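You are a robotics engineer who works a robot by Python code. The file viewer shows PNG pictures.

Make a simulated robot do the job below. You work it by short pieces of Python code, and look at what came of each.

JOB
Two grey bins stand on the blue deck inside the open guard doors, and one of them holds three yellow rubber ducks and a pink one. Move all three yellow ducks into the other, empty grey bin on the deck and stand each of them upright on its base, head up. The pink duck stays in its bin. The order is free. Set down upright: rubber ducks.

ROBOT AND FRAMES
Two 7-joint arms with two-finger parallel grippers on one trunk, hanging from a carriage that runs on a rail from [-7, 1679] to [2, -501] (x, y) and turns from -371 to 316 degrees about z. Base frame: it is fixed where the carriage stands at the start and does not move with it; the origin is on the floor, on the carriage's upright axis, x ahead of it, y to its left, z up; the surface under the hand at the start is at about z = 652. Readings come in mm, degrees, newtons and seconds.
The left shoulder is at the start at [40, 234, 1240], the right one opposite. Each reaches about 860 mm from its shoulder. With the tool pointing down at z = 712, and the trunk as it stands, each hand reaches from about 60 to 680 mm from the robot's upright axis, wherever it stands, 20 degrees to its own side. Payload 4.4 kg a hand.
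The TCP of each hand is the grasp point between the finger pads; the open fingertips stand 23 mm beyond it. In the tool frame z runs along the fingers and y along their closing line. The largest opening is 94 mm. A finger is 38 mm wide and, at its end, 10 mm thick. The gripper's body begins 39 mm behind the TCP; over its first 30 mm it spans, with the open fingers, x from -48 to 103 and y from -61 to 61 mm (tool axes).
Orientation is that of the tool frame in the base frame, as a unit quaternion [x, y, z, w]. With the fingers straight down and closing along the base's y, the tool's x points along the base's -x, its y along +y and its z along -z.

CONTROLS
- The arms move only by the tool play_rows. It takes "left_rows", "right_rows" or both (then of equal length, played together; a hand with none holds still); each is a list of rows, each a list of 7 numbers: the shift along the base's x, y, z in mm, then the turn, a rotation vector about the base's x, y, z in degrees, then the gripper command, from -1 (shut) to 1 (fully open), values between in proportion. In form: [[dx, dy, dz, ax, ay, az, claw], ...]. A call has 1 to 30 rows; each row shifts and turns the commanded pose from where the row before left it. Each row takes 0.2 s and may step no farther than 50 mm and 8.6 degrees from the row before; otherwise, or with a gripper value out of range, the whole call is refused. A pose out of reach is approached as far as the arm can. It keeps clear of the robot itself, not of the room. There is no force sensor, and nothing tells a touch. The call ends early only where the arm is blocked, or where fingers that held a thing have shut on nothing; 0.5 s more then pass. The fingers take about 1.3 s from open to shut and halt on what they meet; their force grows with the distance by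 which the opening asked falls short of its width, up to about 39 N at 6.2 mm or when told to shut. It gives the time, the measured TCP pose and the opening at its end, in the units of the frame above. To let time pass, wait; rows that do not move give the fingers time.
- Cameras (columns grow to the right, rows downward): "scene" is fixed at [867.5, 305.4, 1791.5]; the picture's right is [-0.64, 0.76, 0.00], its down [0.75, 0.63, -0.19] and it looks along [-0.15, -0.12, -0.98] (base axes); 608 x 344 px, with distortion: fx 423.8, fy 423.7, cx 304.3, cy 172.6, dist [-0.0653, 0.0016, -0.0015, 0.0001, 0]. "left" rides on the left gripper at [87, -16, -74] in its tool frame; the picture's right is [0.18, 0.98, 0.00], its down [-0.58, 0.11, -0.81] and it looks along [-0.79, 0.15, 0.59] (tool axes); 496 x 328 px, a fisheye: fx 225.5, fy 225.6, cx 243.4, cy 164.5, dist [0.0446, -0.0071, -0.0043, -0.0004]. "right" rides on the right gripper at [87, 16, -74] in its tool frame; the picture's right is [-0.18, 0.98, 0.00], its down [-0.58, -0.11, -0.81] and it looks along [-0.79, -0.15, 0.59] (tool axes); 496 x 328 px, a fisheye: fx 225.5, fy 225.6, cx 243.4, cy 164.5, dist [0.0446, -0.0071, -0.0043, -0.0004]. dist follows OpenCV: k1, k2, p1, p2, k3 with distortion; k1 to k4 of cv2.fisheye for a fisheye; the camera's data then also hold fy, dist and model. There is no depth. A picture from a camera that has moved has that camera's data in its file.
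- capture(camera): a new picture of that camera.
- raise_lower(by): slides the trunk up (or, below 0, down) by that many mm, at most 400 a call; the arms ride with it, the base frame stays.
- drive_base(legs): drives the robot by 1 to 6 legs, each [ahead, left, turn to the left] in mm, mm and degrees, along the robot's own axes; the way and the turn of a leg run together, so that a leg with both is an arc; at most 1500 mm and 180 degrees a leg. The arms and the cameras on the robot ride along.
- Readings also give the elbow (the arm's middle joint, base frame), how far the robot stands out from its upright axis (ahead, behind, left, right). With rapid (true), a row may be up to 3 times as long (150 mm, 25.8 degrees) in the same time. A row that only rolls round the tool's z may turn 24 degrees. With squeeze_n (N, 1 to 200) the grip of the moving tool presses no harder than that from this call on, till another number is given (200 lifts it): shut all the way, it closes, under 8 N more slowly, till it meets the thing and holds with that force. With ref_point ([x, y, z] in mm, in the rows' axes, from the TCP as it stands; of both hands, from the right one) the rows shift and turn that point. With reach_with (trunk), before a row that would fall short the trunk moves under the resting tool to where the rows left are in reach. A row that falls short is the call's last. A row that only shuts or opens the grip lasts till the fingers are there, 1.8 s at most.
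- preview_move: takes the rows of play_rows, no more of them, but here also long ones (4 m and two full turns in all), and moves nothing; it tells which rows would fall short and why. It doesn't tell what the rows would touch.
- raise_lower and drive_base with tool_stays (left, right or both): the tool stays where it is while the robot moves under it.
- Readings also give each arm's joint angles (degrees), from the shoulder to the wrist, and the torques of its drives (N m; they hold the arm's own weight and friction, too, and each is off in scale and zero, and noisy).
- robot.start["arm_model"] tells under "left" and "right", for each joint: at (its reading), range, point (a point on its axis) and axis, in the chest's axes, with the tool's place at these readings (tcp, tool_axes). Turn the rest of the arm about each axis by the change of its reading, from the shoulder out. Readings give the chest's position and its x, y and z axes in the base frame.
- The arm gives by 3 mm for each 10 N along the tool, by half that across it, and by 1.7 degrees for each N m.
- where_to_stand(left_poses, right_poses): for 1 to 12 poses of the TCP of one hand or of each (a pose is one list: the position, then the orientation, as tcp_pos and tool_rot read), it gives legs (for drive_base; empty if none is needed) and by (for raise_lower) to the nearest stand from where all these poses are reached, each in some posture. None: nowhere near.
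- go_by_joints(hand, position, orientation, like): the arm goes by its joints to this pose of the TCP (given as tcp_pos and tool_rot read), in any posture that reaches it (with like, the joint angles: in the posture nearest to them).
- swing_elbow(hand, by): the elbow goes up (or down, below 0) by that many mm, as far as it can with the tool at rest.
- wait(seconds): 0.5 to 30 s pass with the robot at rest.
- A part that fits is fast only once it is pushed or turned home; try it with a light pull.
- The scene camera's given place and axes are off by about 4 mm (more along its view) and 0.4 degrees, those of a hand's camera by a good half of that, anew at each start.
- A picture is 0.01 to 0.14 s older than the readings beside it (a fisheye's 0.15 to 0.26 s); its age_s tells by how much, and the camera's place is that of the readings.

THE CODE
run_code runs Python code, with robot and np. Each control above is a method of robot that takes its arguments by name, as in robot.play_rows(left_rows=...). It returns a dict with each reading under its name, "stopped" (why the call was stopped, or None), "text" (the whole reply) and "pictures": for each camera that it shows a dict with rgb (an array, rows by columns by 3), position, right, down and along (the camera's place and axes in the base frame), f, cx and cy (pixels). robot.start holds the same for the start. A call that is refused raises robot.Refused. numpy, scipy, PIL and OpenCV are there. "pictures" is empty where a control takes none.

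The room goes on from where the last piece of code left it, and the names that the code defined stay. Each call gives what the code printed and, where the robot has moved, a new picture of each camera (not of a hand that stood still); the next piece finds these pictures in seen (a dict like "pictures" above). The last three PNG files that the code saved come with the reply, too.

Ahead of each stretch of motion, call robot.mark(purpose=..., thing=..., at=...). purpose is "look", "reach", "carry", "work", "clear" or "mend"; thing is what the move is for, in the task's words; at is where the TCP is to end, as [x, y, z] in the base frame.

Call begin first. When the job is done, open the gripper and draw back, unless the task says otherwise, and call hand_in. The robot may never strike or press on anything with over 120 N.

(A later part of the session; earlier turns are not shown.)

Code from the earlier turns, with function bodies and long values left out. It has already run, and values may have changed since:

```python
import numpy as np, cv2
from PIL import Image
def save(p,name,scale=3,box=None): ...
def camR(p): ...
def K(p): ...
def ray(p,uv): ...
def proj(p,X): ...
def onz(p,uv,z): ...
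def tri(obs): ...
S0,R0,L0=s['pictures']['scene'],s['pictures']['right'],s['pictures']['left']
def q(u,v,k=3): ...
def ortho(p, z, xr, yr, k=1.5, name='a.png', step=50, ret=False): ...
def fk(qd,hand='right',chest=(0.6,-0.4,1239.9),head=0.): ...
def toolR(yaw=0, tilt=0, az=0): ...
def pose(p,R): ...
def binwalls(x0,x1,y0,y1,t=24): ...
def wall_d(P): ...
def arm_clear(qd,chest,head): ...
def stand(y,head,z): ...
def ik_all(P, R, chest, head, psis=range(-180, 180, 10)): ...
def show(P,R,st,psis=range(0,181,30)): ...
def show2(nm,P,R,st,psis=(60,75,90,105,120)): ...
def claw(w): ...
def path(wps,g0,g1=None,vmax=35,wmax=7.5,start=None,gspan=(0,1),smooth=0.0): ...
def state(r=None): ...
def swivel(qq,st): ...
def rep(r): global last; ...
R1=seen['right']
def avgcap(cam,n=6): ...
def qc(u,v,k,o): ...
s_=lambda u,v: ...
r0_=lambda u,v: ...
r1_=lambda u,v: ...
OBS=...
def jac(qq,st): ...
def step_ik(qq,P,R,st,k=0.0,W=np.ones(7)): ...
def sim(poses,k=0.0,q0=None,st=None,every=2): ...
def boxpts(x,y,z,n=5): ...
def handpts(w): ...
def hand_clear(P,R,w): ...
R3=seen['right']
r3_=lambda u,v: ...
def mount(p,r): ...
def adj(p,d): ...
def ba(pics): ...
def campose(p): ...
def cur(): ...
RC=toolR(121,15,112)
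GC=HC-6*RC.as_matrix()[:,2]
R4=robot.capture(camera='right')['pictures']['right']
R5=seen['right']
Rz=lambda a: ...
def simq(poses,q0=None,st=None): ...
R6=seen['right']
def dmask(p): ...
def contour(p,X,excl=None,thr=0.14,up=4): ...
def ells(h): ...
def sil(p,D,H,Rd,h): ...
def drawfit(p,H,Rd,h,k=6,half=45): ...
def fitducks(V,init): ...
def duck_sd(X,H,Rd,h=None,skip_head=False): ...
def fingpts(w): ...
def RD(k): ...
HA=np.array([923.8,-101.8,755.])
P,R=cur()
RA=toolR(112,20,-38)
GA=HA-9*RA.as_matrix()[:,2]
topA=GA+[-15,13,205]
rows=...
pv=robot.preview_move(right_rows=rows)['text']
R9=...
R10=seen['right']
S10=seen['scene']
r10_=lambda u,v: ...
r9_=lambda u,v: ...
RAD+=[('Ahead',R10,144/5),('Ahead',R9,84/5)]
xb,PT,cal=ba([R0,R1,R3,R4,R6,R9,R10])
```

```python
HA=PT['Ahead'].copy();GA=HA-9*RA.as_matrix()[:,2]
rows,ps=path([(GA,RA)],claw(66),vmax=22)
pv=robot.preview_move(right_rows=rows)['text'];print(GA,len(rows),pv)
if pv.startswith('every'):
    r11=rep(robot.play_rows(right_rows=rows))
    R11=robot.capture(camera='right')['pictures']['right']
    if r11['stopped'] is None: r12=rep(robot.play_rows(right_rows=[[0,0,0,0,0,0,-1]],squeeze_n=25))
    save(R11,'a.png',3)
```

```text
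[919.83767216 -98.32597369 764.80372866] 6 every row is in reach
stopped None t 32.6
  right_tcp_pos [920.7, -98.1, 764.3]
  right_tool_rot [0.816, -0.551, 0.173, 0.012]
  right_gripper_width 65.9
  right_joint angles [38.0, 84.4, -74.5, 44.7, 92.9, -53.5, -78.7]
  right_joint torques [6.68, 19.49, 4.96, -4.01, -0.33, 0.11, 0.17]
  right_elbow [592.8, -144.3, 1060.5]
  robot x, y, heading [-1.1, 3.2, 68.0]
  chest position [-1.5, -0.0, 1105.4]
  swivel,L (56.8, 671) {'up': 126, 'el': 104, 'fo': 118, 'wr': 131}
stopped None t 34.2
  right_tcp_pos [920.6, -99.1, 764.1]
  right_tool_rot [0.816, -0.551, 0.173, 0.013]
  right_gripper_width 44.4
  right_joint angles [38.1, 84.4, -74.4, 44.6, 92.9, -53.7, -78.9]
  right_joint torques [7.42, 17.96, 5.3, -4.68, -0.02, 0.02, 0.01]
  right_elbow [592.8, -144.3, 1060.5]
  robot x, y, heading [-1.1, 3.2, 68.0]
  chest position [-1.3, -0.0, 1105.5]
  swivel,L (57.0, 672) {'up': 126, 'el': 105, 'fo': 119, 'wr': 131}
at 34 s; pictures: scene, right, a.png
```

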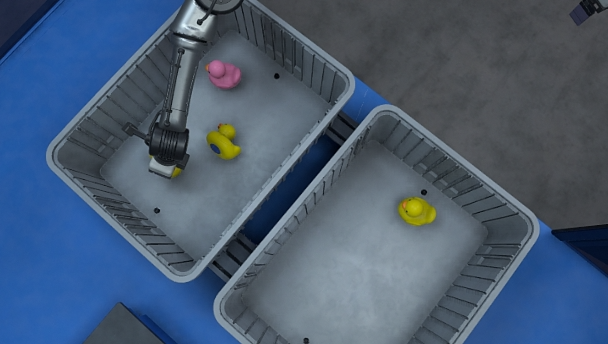

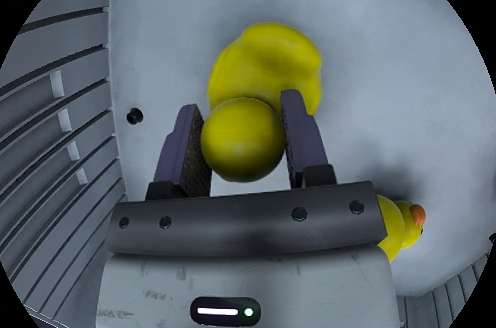

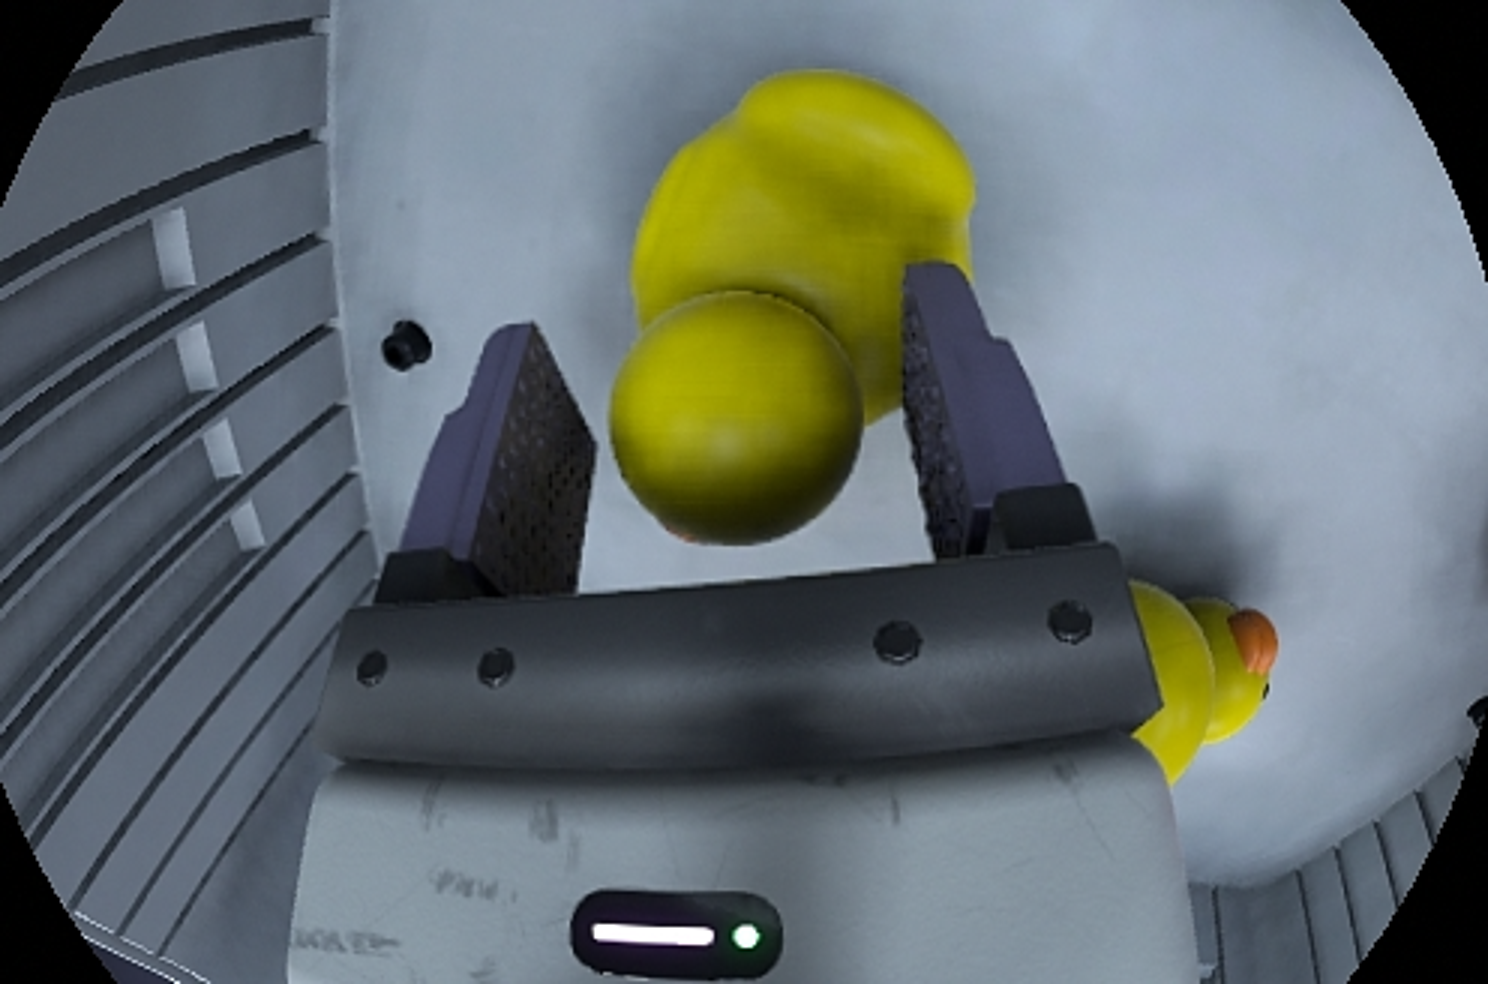

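```python
R12=seen['right']
Pg,Rg=cur();ZA=Pg[2];print(Pg,campose(R12)[0],campose(R11)[0])
PA=np.array([722,372,ZA]);RAp=Rz(40)*Rg
robot.mark(purpose='carry',thing='yellow duck to the other grey bin',at=PA.round(0).tolist())
r13=rep(robot.raise_lower(by=128))
R13=robot.capture(camera='right')['pictures']['right']
rows,ps=path([((893,-45,980),Rz(5)*Rg),((800,185,1005),Rz(22)*Rg),((742,325,968),Rz(36)*Rg),((724,368,865),RAp),(PA+[0,0,20],RAp)],-1,vmax=42)
duckA=Rg.inv().apply(Rz(82).apply(boxpts((-60,30),(-35,35),(-56,0)))+HA-Pg)
cl=[(min(v[0] for v in hand_clear(P,R,44).values()),int(wall_d(R.apply(duckA)+P).min())) for P,R in ps];print(cl)
o=simq(ps+[(PA,RAp)]);print(o,swivel(o[0],state()))
pv=robot.preview_move(right_rows=rows+[[0,0,-20,0,0,0,-1]])['text'];print(len(rows),pv)
if pv.startswith('every') and np.min(cl)>20 and o[1]>10 and r13['right_gripper_width']>40:
    r14=rep(robot.play_rows(right_rows=rows))
```

```text
[919.83277529 -99.02671392 764.70867859] [920.36060088 -98.19831819 765.12136248] [919.82557935 -98.52738657 764.35377275]
stopped the held thing left the tool; the commanded pose is now the measured one t 36.0
  right_tcp_pos [919.6, -98.7, 853.9]
  right_tool_rot [0.815, -0.552, 0.174, 0.013]
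  right_gripper_width 31.6
  right_joint angles [40.2, 85.4, -76.0, 46.0, 92.4, -54.3, -78.3]
  right_joint torques [7.3, 18.43, 6.12, -4.57, -0.17, 0.03, 0.05]
  right_elbow [592.7, -144.8, 1145.5]
  robot x, y, heading [-1.1, 3.2, 68.0]
  chest position [-1.6, -0.5, 1187.4]
  swivel,L (57.3, 669) {'up': 213, 'el': 187, 'fo': 169, 'wr': 159}
[(89, 91), (115, 99), (124, 113), (145, 133), (144, 129), (115, 93), (92, 60), (80, 38), (72, 39), (72, 40), (75, 39), (65, 33), (58, 23), (61, 8), (63, 27), (68, 43), (61, 52), (45, 55), (38, 56), (38, 56)]
(array([ 53.35754967,  42.51233893, -63.49742824,  48.60753208,  49.60388422, -66.96297715, -73.95003312]), np.float64(8.23204191926284), np.float64(5.716337285397603e-13)) (100.5, 664)
20 every row is in reach
at 36 s; pictures: scene, right, left
```

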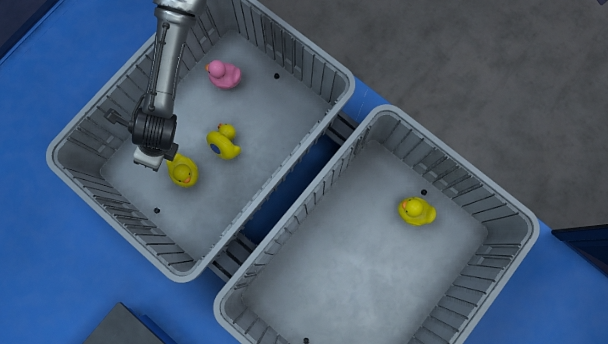

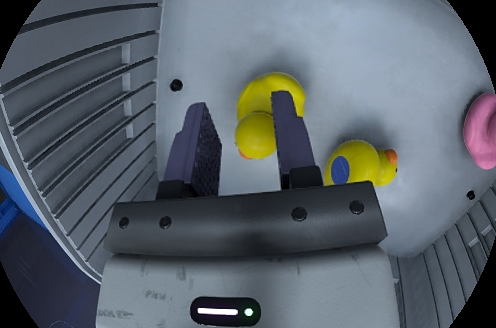

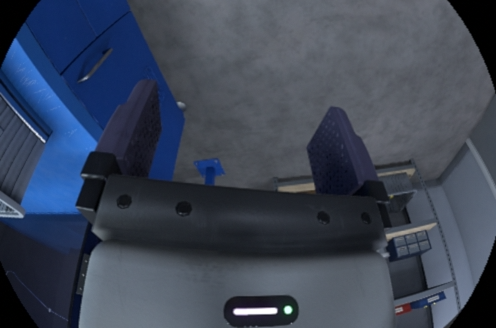

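```python
R13b=seen['right'];S13=seen['scene'];print(r13['text'])
def crop(p,box,k): return np.array(Image.fromarray(np.asarray(p['rgb']).astype(np.uint8)).crop(box).resize(((box[2]-box[0])*k,(box[3]-box[1])*k),Image.BICUBIC))
b=(150,10,350,210)
Image.fromarray(np.vstack([np.hstack([crop(R11,b,4),crop(R12,b,4)]),np.hstack([crop(R5,b,4),crop(R6,b,4)])])).save('a.png')
save(R13b,'b.png',5,(140,30,496,230))
save(S13,'c.png',8,(100,90,260,200))
```

```text
t: 36.0
left_tcp_pos: [-56.5, 476.9, 948.1]
left_tool_rot: [-0.559, 0.829, 0.0, 0.0]
left_gripper_width: 94.1
left_joint angles: [39.8, 42.3, -40.3, 123.4, 64.2, -116.2, 59.1]
left_joint torques: [14.46, 3.39, 6.36, 4.43, 0.11, 0.06, -0.13]
left_elbow: [-348.3, 403.5, 978.3]
right_tcp_pos: [919.6, -98.7, 853.9]
right_tool_rot: [0.815, -0.552, 0.174, 0.013]
right_gripper_width: 31.6
right_joint angles: [40.2, 85.4, -76.0, 46.0, 92.4, -54.3, -78.3]
right_joint torques: [7.3, 18.43, 6.12, -4.57, -0.17, 0.03, 0.05]
right_elbow: [592.7, -144.8, 1145.5]
trunk travel left (down, up): [-325.0, 445.0]
robot x, y, heading: [-1.1, 3.2, 68.0]
stands out: [474.0, 94.0, 553.0, 930.0]
chest position: [-1.6, -0.5, 1187.4]
chest axes: [[0.3741, 0.9274, -0.0009], [-0.9274, 0.3741, 0.0008], [0.001, 0.0005, 1.0]]
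stopped: the held thing left the tool; the commanded pose is now the measured one
at 36 s; pictures: a.png, b.png, c.png
```

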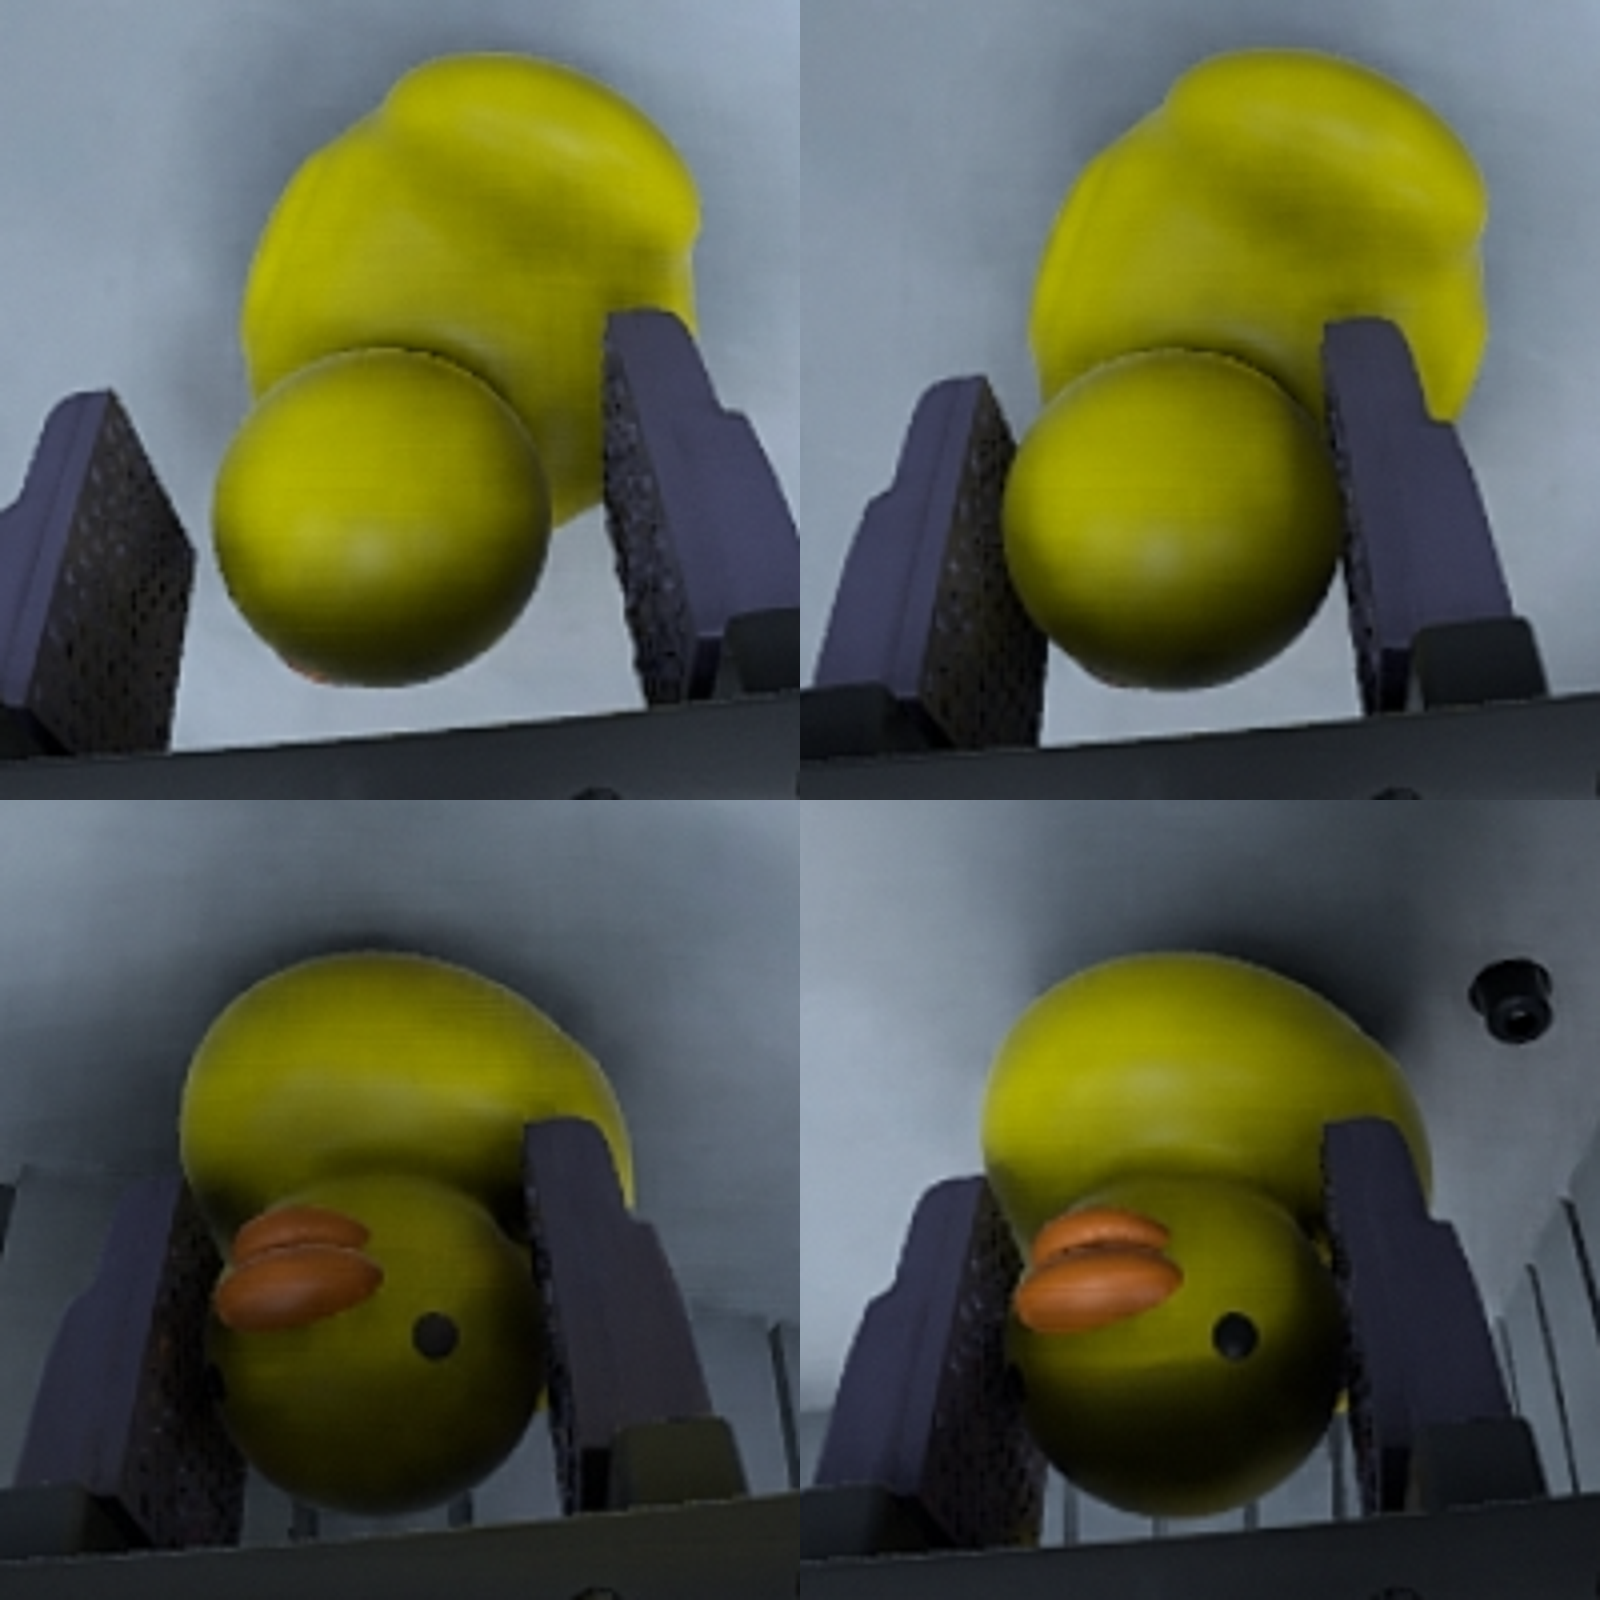

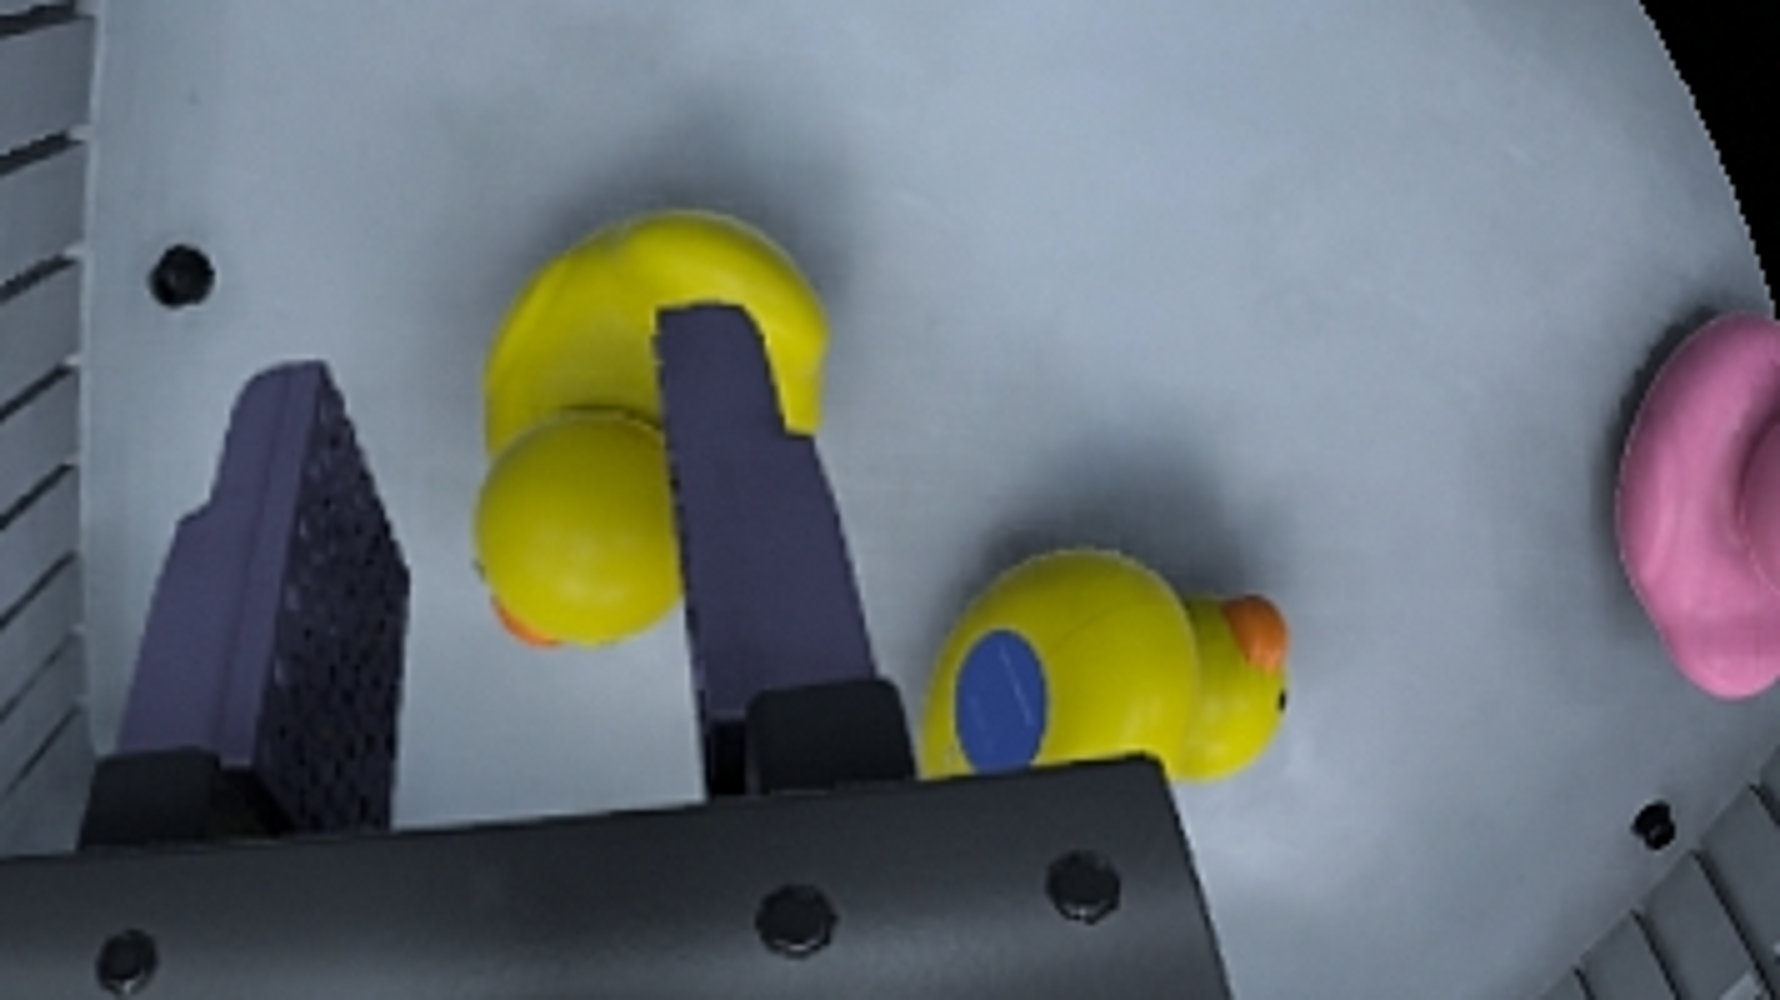

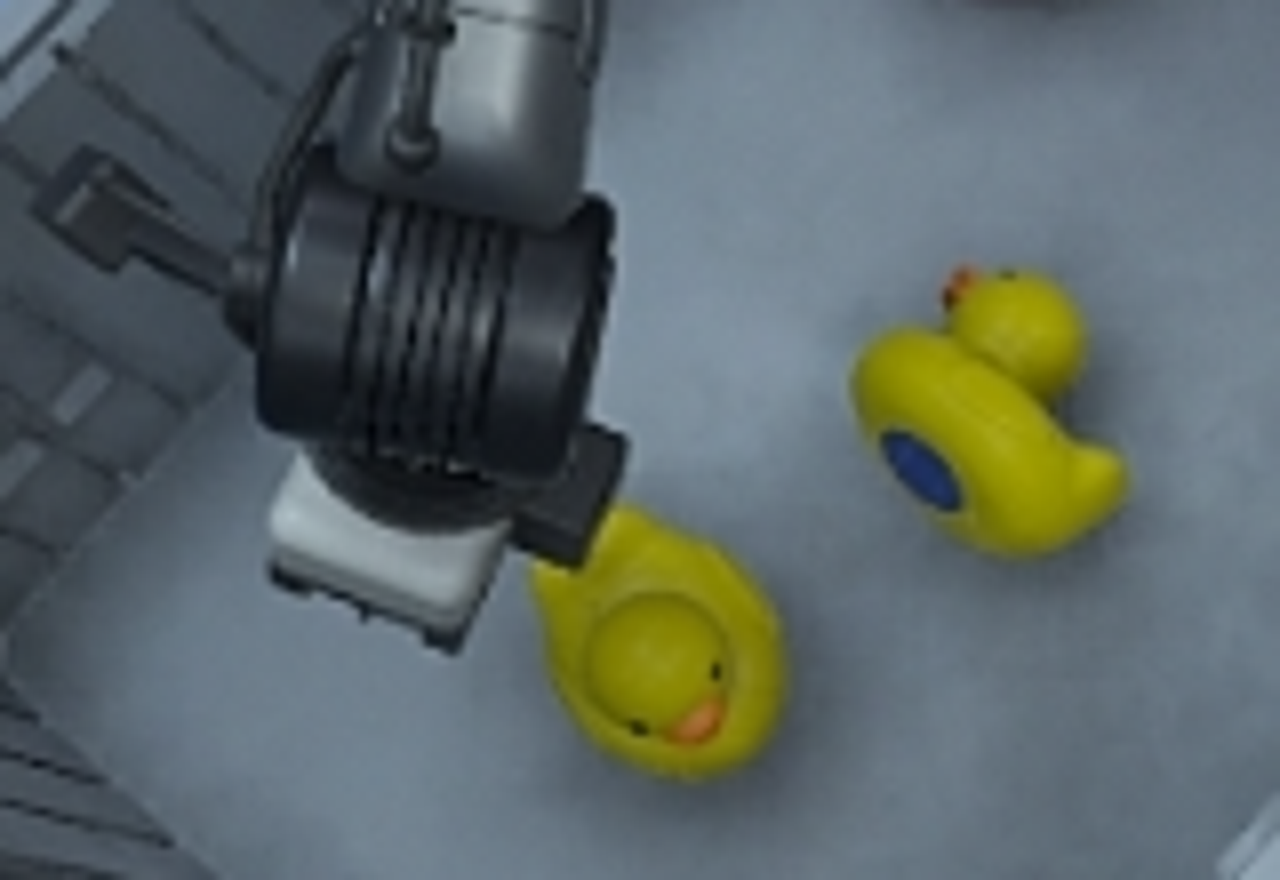

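```python
r13_=lambda u,v:(R13b,qc(u,v,5,(140,30)));s13_=lambda u,v:(S13,qc(u,v,8,(100,90)))
OBS['Ahead']+=[(R11,q(736,418))];RAD+=[('Ahead',R11,127/3)]
OBS['bolt']+=[(R11,q(407,346)),r13_(182,276)]
OBS['bolt3']+=[r13_(1654,825)]
OBS['Beye']+=[(R11,q(1266,690)),r13_(1282,700)]
OBS['A2head']=[s13_(657,665),r13_(592,528)];RAD+=[('A2head',R13b,118/5)]
xb,PT,cal=ba([R0,R1,R3,R4,R6,R9,R10,R11,R13b])
HA=PT['A2head'].copy()
e=onz(cal(S13),s13_(716,671)[1],765)-onz(cal(S13),s13_(640,728)[1],765);hA=np.degrees(np.arctan2(e[1],e[0]))-90;print('heading',hA)
RdA=Rz(hA).as_matrix()
print('C ref',[duck_sd(RC.apply(fingpts(w))+GC,PT['Chead'],RD('C'),skip_head=True).min().round(1) for w in (64,44)])
res=[]
for zt in (1090,):
  for yaw in range(66,120,6):
    for t in range(6,26,2):
      for az in range(-70,71,10):
        R=toolR(yaw,t,az);G=HA-6*R.as_matrix()[:,2];L=np.linalg.norm(G-162*R.as_matrix()[:,2]-[231,-51,zt])
        if L<684: res.append((round(min(duck_sd(R.apply(fingpts(w))+G,HA,RdA,skip_head=True).min() for w in (64,44)),1),zt,yaw,t,az,round(L)))
for r in sorted(res,reverse=True)[:12]: print(r)
```

```text
cost 87.0 dof 86 scene [-1.02  2.11 12.75 -0.47 -0.1   0.13] hand [ 0.08 -0.15 -0.56  0.01  0.22 -0.04] rad,tip [22.5 18.1]
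Bhead [763.7 -46.6 728.1] [1.  0.7 1.5]
Beye [751.7 -59.6 737.7] [0.6 0.6 0.9]
Chead [766.8  86.3 756.8] [0.5 0.7 0.8]
Ceye [768.   65.3 765.4] [0.5 0.7 0.8]
Abeak [925.7 -77.1 756.7] [1.2 0.8 1.5]
bolt [1032.3  -54.8  703.2] [0.8 0.7 1.4]
Phead [ 658.1 -170.6  758.1] [0.7 0.8 1. ]
Ceye2 [788.4  85.5 765.3] [0.6 1.1 1.2]
Ahead [ 922.2 -100.2  756.5] [0.5 0.6 1. ]
bolt2 [557.5 439.9 707.8] [1.4 2.3 2.9]
bolt3 [558.9 -57.3 705.7] [1.5 0.9 1.6]
Peye [ 678.5 -177.3  764.9] [1.4 0.9 2.1]
Aeye1 [938.8 -86.8 766.2] [0.6 0.7 1.6]
Aeye2 [910.1 -82.8 765.2] [0.5 0.6 1.3]
A2head [916.8 -52.9 758.6] [0.6 0.8 1.5]
heading 78.11053218362397
C ref [np.float64(3.7), np.float64(1.2)]
(np.float64(1.3), 1090, 66, 8, -10, 683)
(np.float64(1.2), 1090, 72, 8, -10, 683)
(np.float64(1.1), 1090, 66, 10, -30, 681)
(np.float64(1.1), 1090, 66, 8, 0, 683)
(np.float64(1.0), 1090, 114, 18, -60, 683)
(np.float64(1.0), 1090, 66, 8, 10, 683)
(np.float64(0.9), 1090, 72, 10, -30, 681)
(np.float64(0.9), 1090, 72, 8, 0, 683)
(np.float64(0.8), 1090, 114, 14, -50, 681)
(np.float64(0.8), 1090, 78, 8, -10, 683)
(np.float64(0.8), 1090, 72, 8, 10, 683)
(np.float64(0.8), 1090, 66, 10, -20, 679)
at 36 s; pictures: none, as the robot has not moved
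```

```python
HA[2]=757.
RA=toolR(88,9,-5);GA=HA-7*RA.as_matrix()[:,2]
print([duck_sd(RA.apply(fingpts(w))+GA,HA,RdA,skip_head=True).min().round(1) for w in (64,44)])
P,R=cur()
for zt in (1095,):
    st=stand(0,68,zt)
    qa=simq(path([(GA+[-6,0,122],RA)],0)[1])[0];print(qa,swivel(qa,state()))
    qa=simq([(GA+[-6,0,30],RA),(GA,RA)],qa,st)[0];print(qa,swivel(qa,st),arm_clear(qa,*st))
    qm=simq(path([((905,-50,880),RA),((885,-10,985),RA),((800,185,1005),Rz(15)*RA)],0,start=(GA,RA),vmax=45)[1],qa,st)[0]
    res=[]
    for x in range(680,821,20):
      for y in range(310,460,20):
        for a in (-40,-20,0,20,40,60):
            P=np.array([x,y,GA[2]]);R=Rz(a)*RA
            if np.linalg.norm(P-162*R.as_matrix()[:,2]-[232,-51,zt])>686: continue
            q2,m,er=simq([(P+[0,0,200],R),(P+[0,0,100],R),(P,R)],qm,st)
            sw,L=swivel(q2,st);h=min(v[0] for v in hand_clear(P,R,64).values())
            if er<1: res.append((min(m,h),x,y,a,round(m),h,sw,L))
    for r in sorted(res,reverse=True)[:14]: print(r[1:])
```

```text
[np.float64(1.6), np.float64(0.7)]
[ 44.2196695   86.1701331  -71.56176581  46.09015428 102.68785417 -60.92040411 -61.78833266] (65.3, 669)
[ 42.57869105  82.09541206 -72.33493228  39.95725598 105.15005061 -58.873562   -65.12465724] (63.5, 679) {'up': np.float64(108.64133597153707), 'el': np.float64(92.03129440710435), 'fo': np.float64(124.8993574453259), 'wr': np.float64(123.19433369643025)}
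(700, 450, 20, -1, 80, 115.4, 685)
(720, 430, 20, -2, 60, 114.7, 684)
(700, 450, 60, -2, 102, 114.0, 681)
(700, 450, 40, -3, 84, 114.5, 682)
(740, 410, 20, -3, 40, 114.1, 684)
(700, 430, -20, -3, 80, 116.6, 684)
(720, 430, 60, -4, 82, 113.4, 681)
(680, 450, 0, -4, 85, 115.5, 678)
(720, 430, 40, -4, 64, 113.8, 681)
(720, 410, -20, -4, 60, 115.9, 683)
(740, 390, -20, -5, 40, 115.2, 684)
(740, 410, 40, -5, 44, 113.2, 682)
(740, 410, 60, -5, 62, 112.8, 682)
(700, 430, 0, -6, 65, 114.7, 677)
at 36 s; pictures: none, as the robot has not moved
```

```python
# rim: outer top edge of the duck bin's left wall and its far wall, from two cameras
for z in (885,890,895,900,905):
    print(z,'left rim outer: scene',onz(cal(S0),q(900,437),z).round(0),onz(cal(S0),q(920,447),z).round(0),'hand',onz(cal(R1),proj(R1,(600,142,907)),z).round(0),onz(cal(R1),proj(R1,(600,154.5,907)),z).round(0),
      '| far rim outer: scene',onz(cal(S0),q(340,672),z).round(0),'hand',onz(cal(R9),q(256,180),z).round(0))
for zt,t in ((1120,10),(1140,12)):
    st=stand(0,68,zt);RA=toolR(84,t,-8);GA=HA-7.5*RA.as_matrix()[:,2]
    print(zt,[duck_sd(RA.apply(fingpts(w))+GA,HA,RdA,skip_head=True).min().round(1) for w in (64,44)])
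    qa=simq(path([(GA+[-6,0,100],RA)],0)[1])[0]
    qa=simq([(GA+[-6,0,30],RA),(GA,RA)],qa,st)[0];print(qa.round(0),swivel(qa,st))
    for a,xy in ((20,(730,405)),(60,(735,405)),(100,(720,405)),(140,(700,400))):
        P=np.array([*xy,GA[2]]);R=Rz(a)*RA
        q2=simq(path([((905,-50,880),RA),((885,-10,985),RA),((800,185,1005),Rz(a/2)*RA),(P+[10,-40,200],R),(P+[0,0,100],R),(P,R)],0,start=(GA,RA),vmax=45)[1],qa,st)[0]
        print('   ',a,xy,q2.round(0),swivel(q2,st),{k:int(v) for k,v in arm_clear(q2,*st).items()},hand_clear(P,R,64))
```

```text
885 left rim outer: scene [700. 148. 885.] [697. 164. 885.] hand [603. 165. 885.] [603. 180. 885.] | far rim outer: scene [1087.  -46.  885.] hand [1104.  -77.  885.]
890 left rim outer: scene [701. 149. 890.] [698. 165. 890.] hand [602. 160. 890.] [602. 174. 890.] | far rim outer: scene [1086.  -44.  890.] hand [1098.  -79.  890.]
895 left rim outer: scene [702. 150. 895.] [699. 166. 895.] hand [601. 154. 895.] [601. 168. 895.] | far rim outer: scene [1085.  -42.  895.] hand [1092.  -81.  895.]
900 left rim outer: scene [703. 151. 900.] [700. 166. 900.] hand [600. 149. 900.] [599. 162. 900.] | far rim outer: scene [1083.  -41.  900.] hand [1087.  -83.  900.]
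905 left rim outer: scene [704. 152. 905.] [701. 167. 905.] hand [598. 144. 905.] [598. 156. 905.] | far rim outer: scene [1082.  -39.  905.] hand [1081.  -86.  905.]
1120 [np.float64(1.8), np.float64(1.0)]
[ 41.  80. -73.  37. 106. -56. -62.] (61.4, 683)
    20 (730, 405) [ 61.  39. -57.  40.  57. -75. -38.] (110.1, 679) {'up': 36, 'el': 18, 'fo': 2, 'wr': 96} {'fing': (124, 34), 'body': (111, 93), 'neck': (113, 160), 'cam': (36, 119)}
    60 (735, 405) [ 60.  41. -56.  40.  64. -71. -81.] (109.6, 679) {'up': 37, 'el': 20, 'fo': 1, 'wr': 79} {'fing': (101, 34), 'body': (85, 93), 'neck': (98, 160), 'cam': (51, 119)}
    100 (720, 405) [  60.   42.  -56.   41.   71.  -73. -123.] (109.3, 678) {'up': 37, 'el': 20, 'fo': 0, 'wr': 73} {'fing': (101, 34), 'body': (89, 93), 'neck': (92, 160), 'cam': (114, 119)}
    140 (700, 400) [  60.   42.  -57.   41.   76.  -78. -163.] (108.8, 678) {'up': 37, 'el': 21, 'fo': 0, 'wr': 76} {'fing': (98, 34), 'body': (82, 93), 'neck': (94, 160), 'cam': (172, 119)}
1140 [np.float64(0.7), np.float64(0.2)]
[ 39.  78. -74.  37. 107. -52. -61.] (58.9, 684)
    20 (730, 405) [ 59.  38. -58.  39.  56. -72. -37.] (108.9, 681) {'up': 49, 'el': 29, 'fo': 7, 'wr': 94} {'fing': (124, 32), 'body': (110, 91), 'neck': (113, 158), 'cam': (35, 117)}
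    60 (735, 405) [ 58.  41. -57.  39.  64. -67. -81.] (108.4, 680) {'up': 50, 'el': 30, 'fo': 4, 'wr': 75} {'fing': (100, 32), 'body': (83, 91), 'neck': (93, 158), 'cam': (49, 117)}
    100 (720, 405) [  58.   41.  -56.   39.   73.  -69. -125.] (108.3, 681) {'up': 50, 'el': 31, 'fo': 3, 'wr': 68} {'fing': (100, 32), 'body': (86, 91), 'neck': (86, 158), 'cam': (111, 117)}
    140 (700, 400) [  59.   40.  -57.   37.   79.  -75. -167.] (108.3, 684) {'up': 52, 'el': 33, 'fo': 5, 'wr': 71} {'fing': (97, 32), 'body': (80, 91), 'neck': (90, 158), 'cam': (171, 117)}
at 36 s; pictures: none, as the robot has not moved
```

```python
RA=toolR(88,9,-5);GA=HA-7*RA.as_matrix()[:,2]
rows,ps=path([(GA+[-7,0,135],RA)],claw(40),claw(66),vmax=35,gspan=(0,.6))
pv=robot.preview_move(right_rows=rows)['text'];print(GA,len(rows),pv)
if pv.startswith('every'):
    robot.mark(purpose='mend',thing='yellow duck that slipped',at=GA.round(0).tolist())
    r15=rep(robot.play_rows(right_rows=rows))
    R15=robot.capture(camera='right')['pictures']['right']
    if r15['stopped'] is None and r15['right_gripper_width']>60: r16=rep(robot.raise_lower(by=-95))
    save(R15,'a.png',3)
```

```text
[915.69989387 -52.81244826 763.91381838] 6 every row is in reach
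stopped None t 38.5
  right_tcp_pos [910.4, -52.3, 899.6]
  right_tool_rot [-0.692, 0.718, -0.061, 0.05]
  right_gripper_width 65.6
  right_joint angles [44.3, 87.6, -70.2, 48.1, 101.3, -62.3, -60.5]
  right_joint torques [7.98, 17.31, 6.8, -3.74, -0.04, -0.01, 0.03]
  right_elbow [593.9, -153.7, 1162.9]
  robot x, y, heading [-1.1, 3.2, 68.0]
  chest position [1.4, -0.9, 1187.3]
  swivel,L (66.4, 665) {'up': 223, 'el': 204, 'fo': 196, 'wr': 184}
stopped None t 40.3
  right_tcp_pos [910.7, -52.5, 804.8]
  right_tool_rot [-0.693, 0.717, -0.06, 0.05]
  right_gripper_width 65.6
  right_joint angles [46.9, 87.7, -72.9, 48.1, 101.5, -62.2, -60.6]
  right_joint torques [7.3, 16.16, 6.34, -3.5, 0.09, -0.06, 0.02]
  right_elbow [593.1, -153.5, 1066.8]
  robot x, y, heading [-1.1, 3.2, 68.0]
  chest position [-1.0, 1.0, 1092.7]
  swivel,L (66.3, 665) {'up': 129, 'el': 114, 'fo': 136, 'wr': 139}
at 40 s; pictures: scene, right, left, a.png
```

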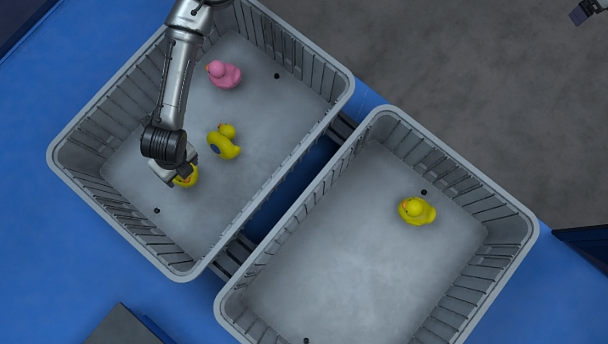

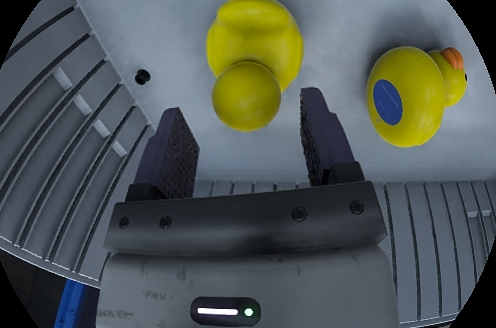

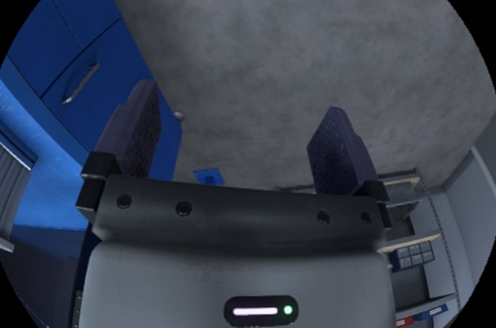

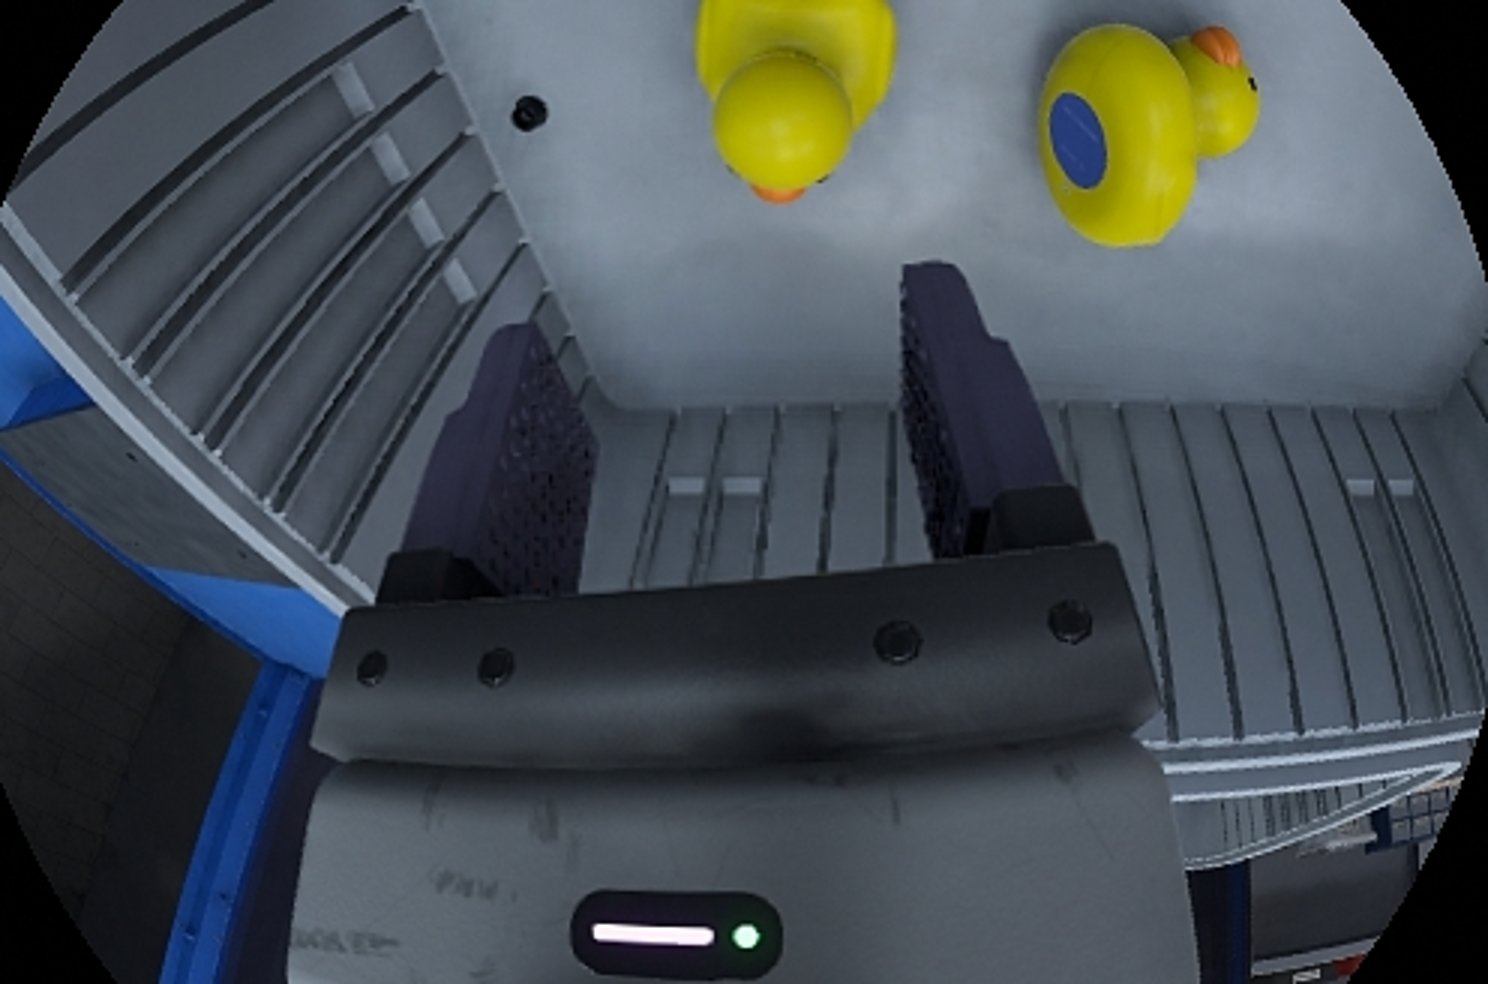

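```python
R16=seen['right']
save(R16,'a.png',5,(120,0,490,170))
print(proj(cal(R16),HA),proj(cal(R15),HA)*3+1)
```

```text
[246.59951765  96.08782741] [778.82648076 113.25891326]
at 40 s; pictures: a.png
```

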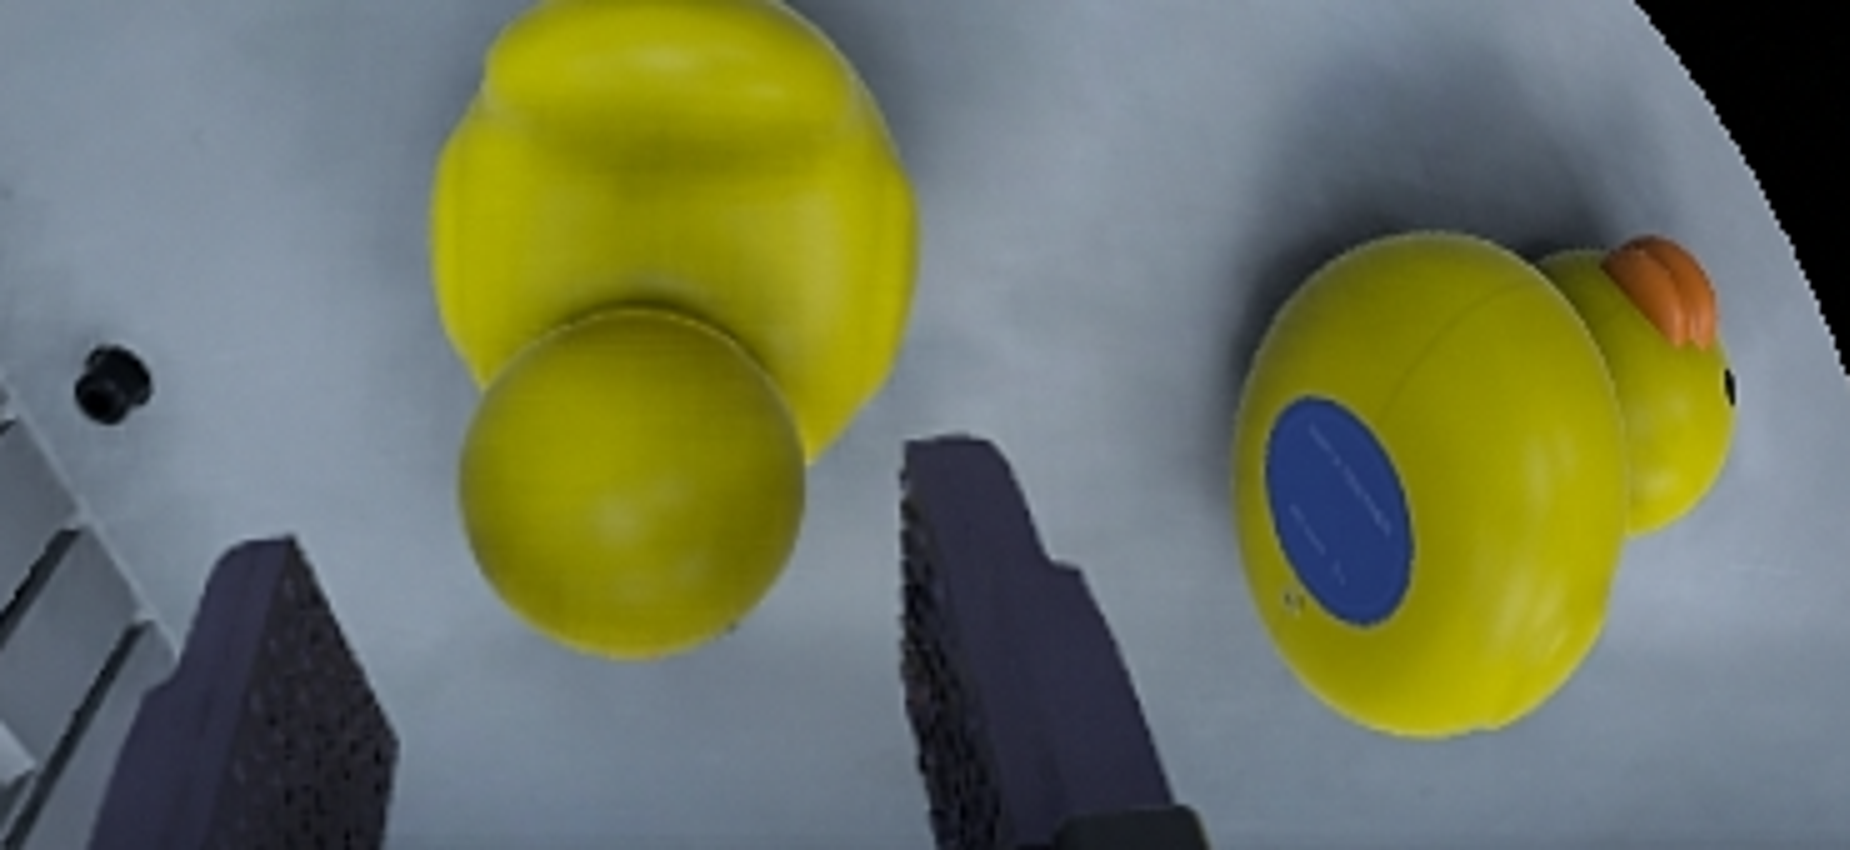

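```python
HA=np.array([916.8,-52.7,756.7]);GA=HA-6.5*RA.as_matrix()[:,2]
P,R=cur();print(P,campose(R16)[0]);P=(P+campose(R16)[0])/2
rows,ps=path([(GA,RA)],claw(66),vmax=20,start=(P,R))
pv=robot.preview_move(right_rows=rows)['text'];print(GA,len(rows),pv)
if pv.startswith('every'):
    r17=rep(robot.play_rows(right_rows=rows))
    R17=robot.capture(camera='right')['pictures']['right']
    if r17['stopped'] is None: r18=rep(robot.play_rows(right_rows=[[0,0,0,0,0,0,-1]],squeeze_n=35))
    R18=robot.capture(camera='right')['pictures']['right']
    Image.fromarray(np.hstack([crop(R17,b,4),crop(R18,b,4)])).save('a.png')
```

```text
[910.0470469  -52.25704142 805.05155859] [910.91968196 -53.9176261  805.39848257]
[915.7870453  -52.61137795 763.11997421] 4 every row is in reach
stopped None t 41.6
  right_tcp_pos [915.8, -52.1, 761.5]
  right_tool_rot [-0.692, 0.718, -0.058, 0.051]
  right_gripper_width 66.0
  right_joint angles [43.5, 82.2, -73.5, 39.9, 105.7, -59.0, -65.3]
  right_joint torques [7.78, 16.63, 4.95, -3.72, -0.09, -0.03, 0.11]
  right_elbow [595.3, -128.6, 1041.6]
  robot x, y, heading [-1.1, 3.2, 68.0]
  chest position [-0.9, 1.0, 1092.7]
  swivel,L (63.2, 680) {'up': 107, 'el': 90, 'fo': 124, 'wr': 124}
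stopped None t 42.9
  right_tcp_pos [916.7, -51.3, 764.3]
  right_tool_rot [-0.692, 0.718, -0.056, 0.05]
  right_gripper_width 44.1
  right_joint angles [43.9, 81.9, -73.3, 39.4, 105.4, -59.6, -65.4]
  right_joint torques [7.39, 16.11, 4.79, -3.2, 0.01, 0.21, 0.09]
  right_elbow [596.0, -128.6, 1037.3]
  robot x, y, heading [-1.1, 3.2, 68.0]
  chest position [-0.7, 1.0, 1092.7]
  swivel,L (63.8, 680) {'up': 106, 'el': 89, 'fo': 125, 'wr': 123}
at 43 s; pictures: scene, right, a.png
```

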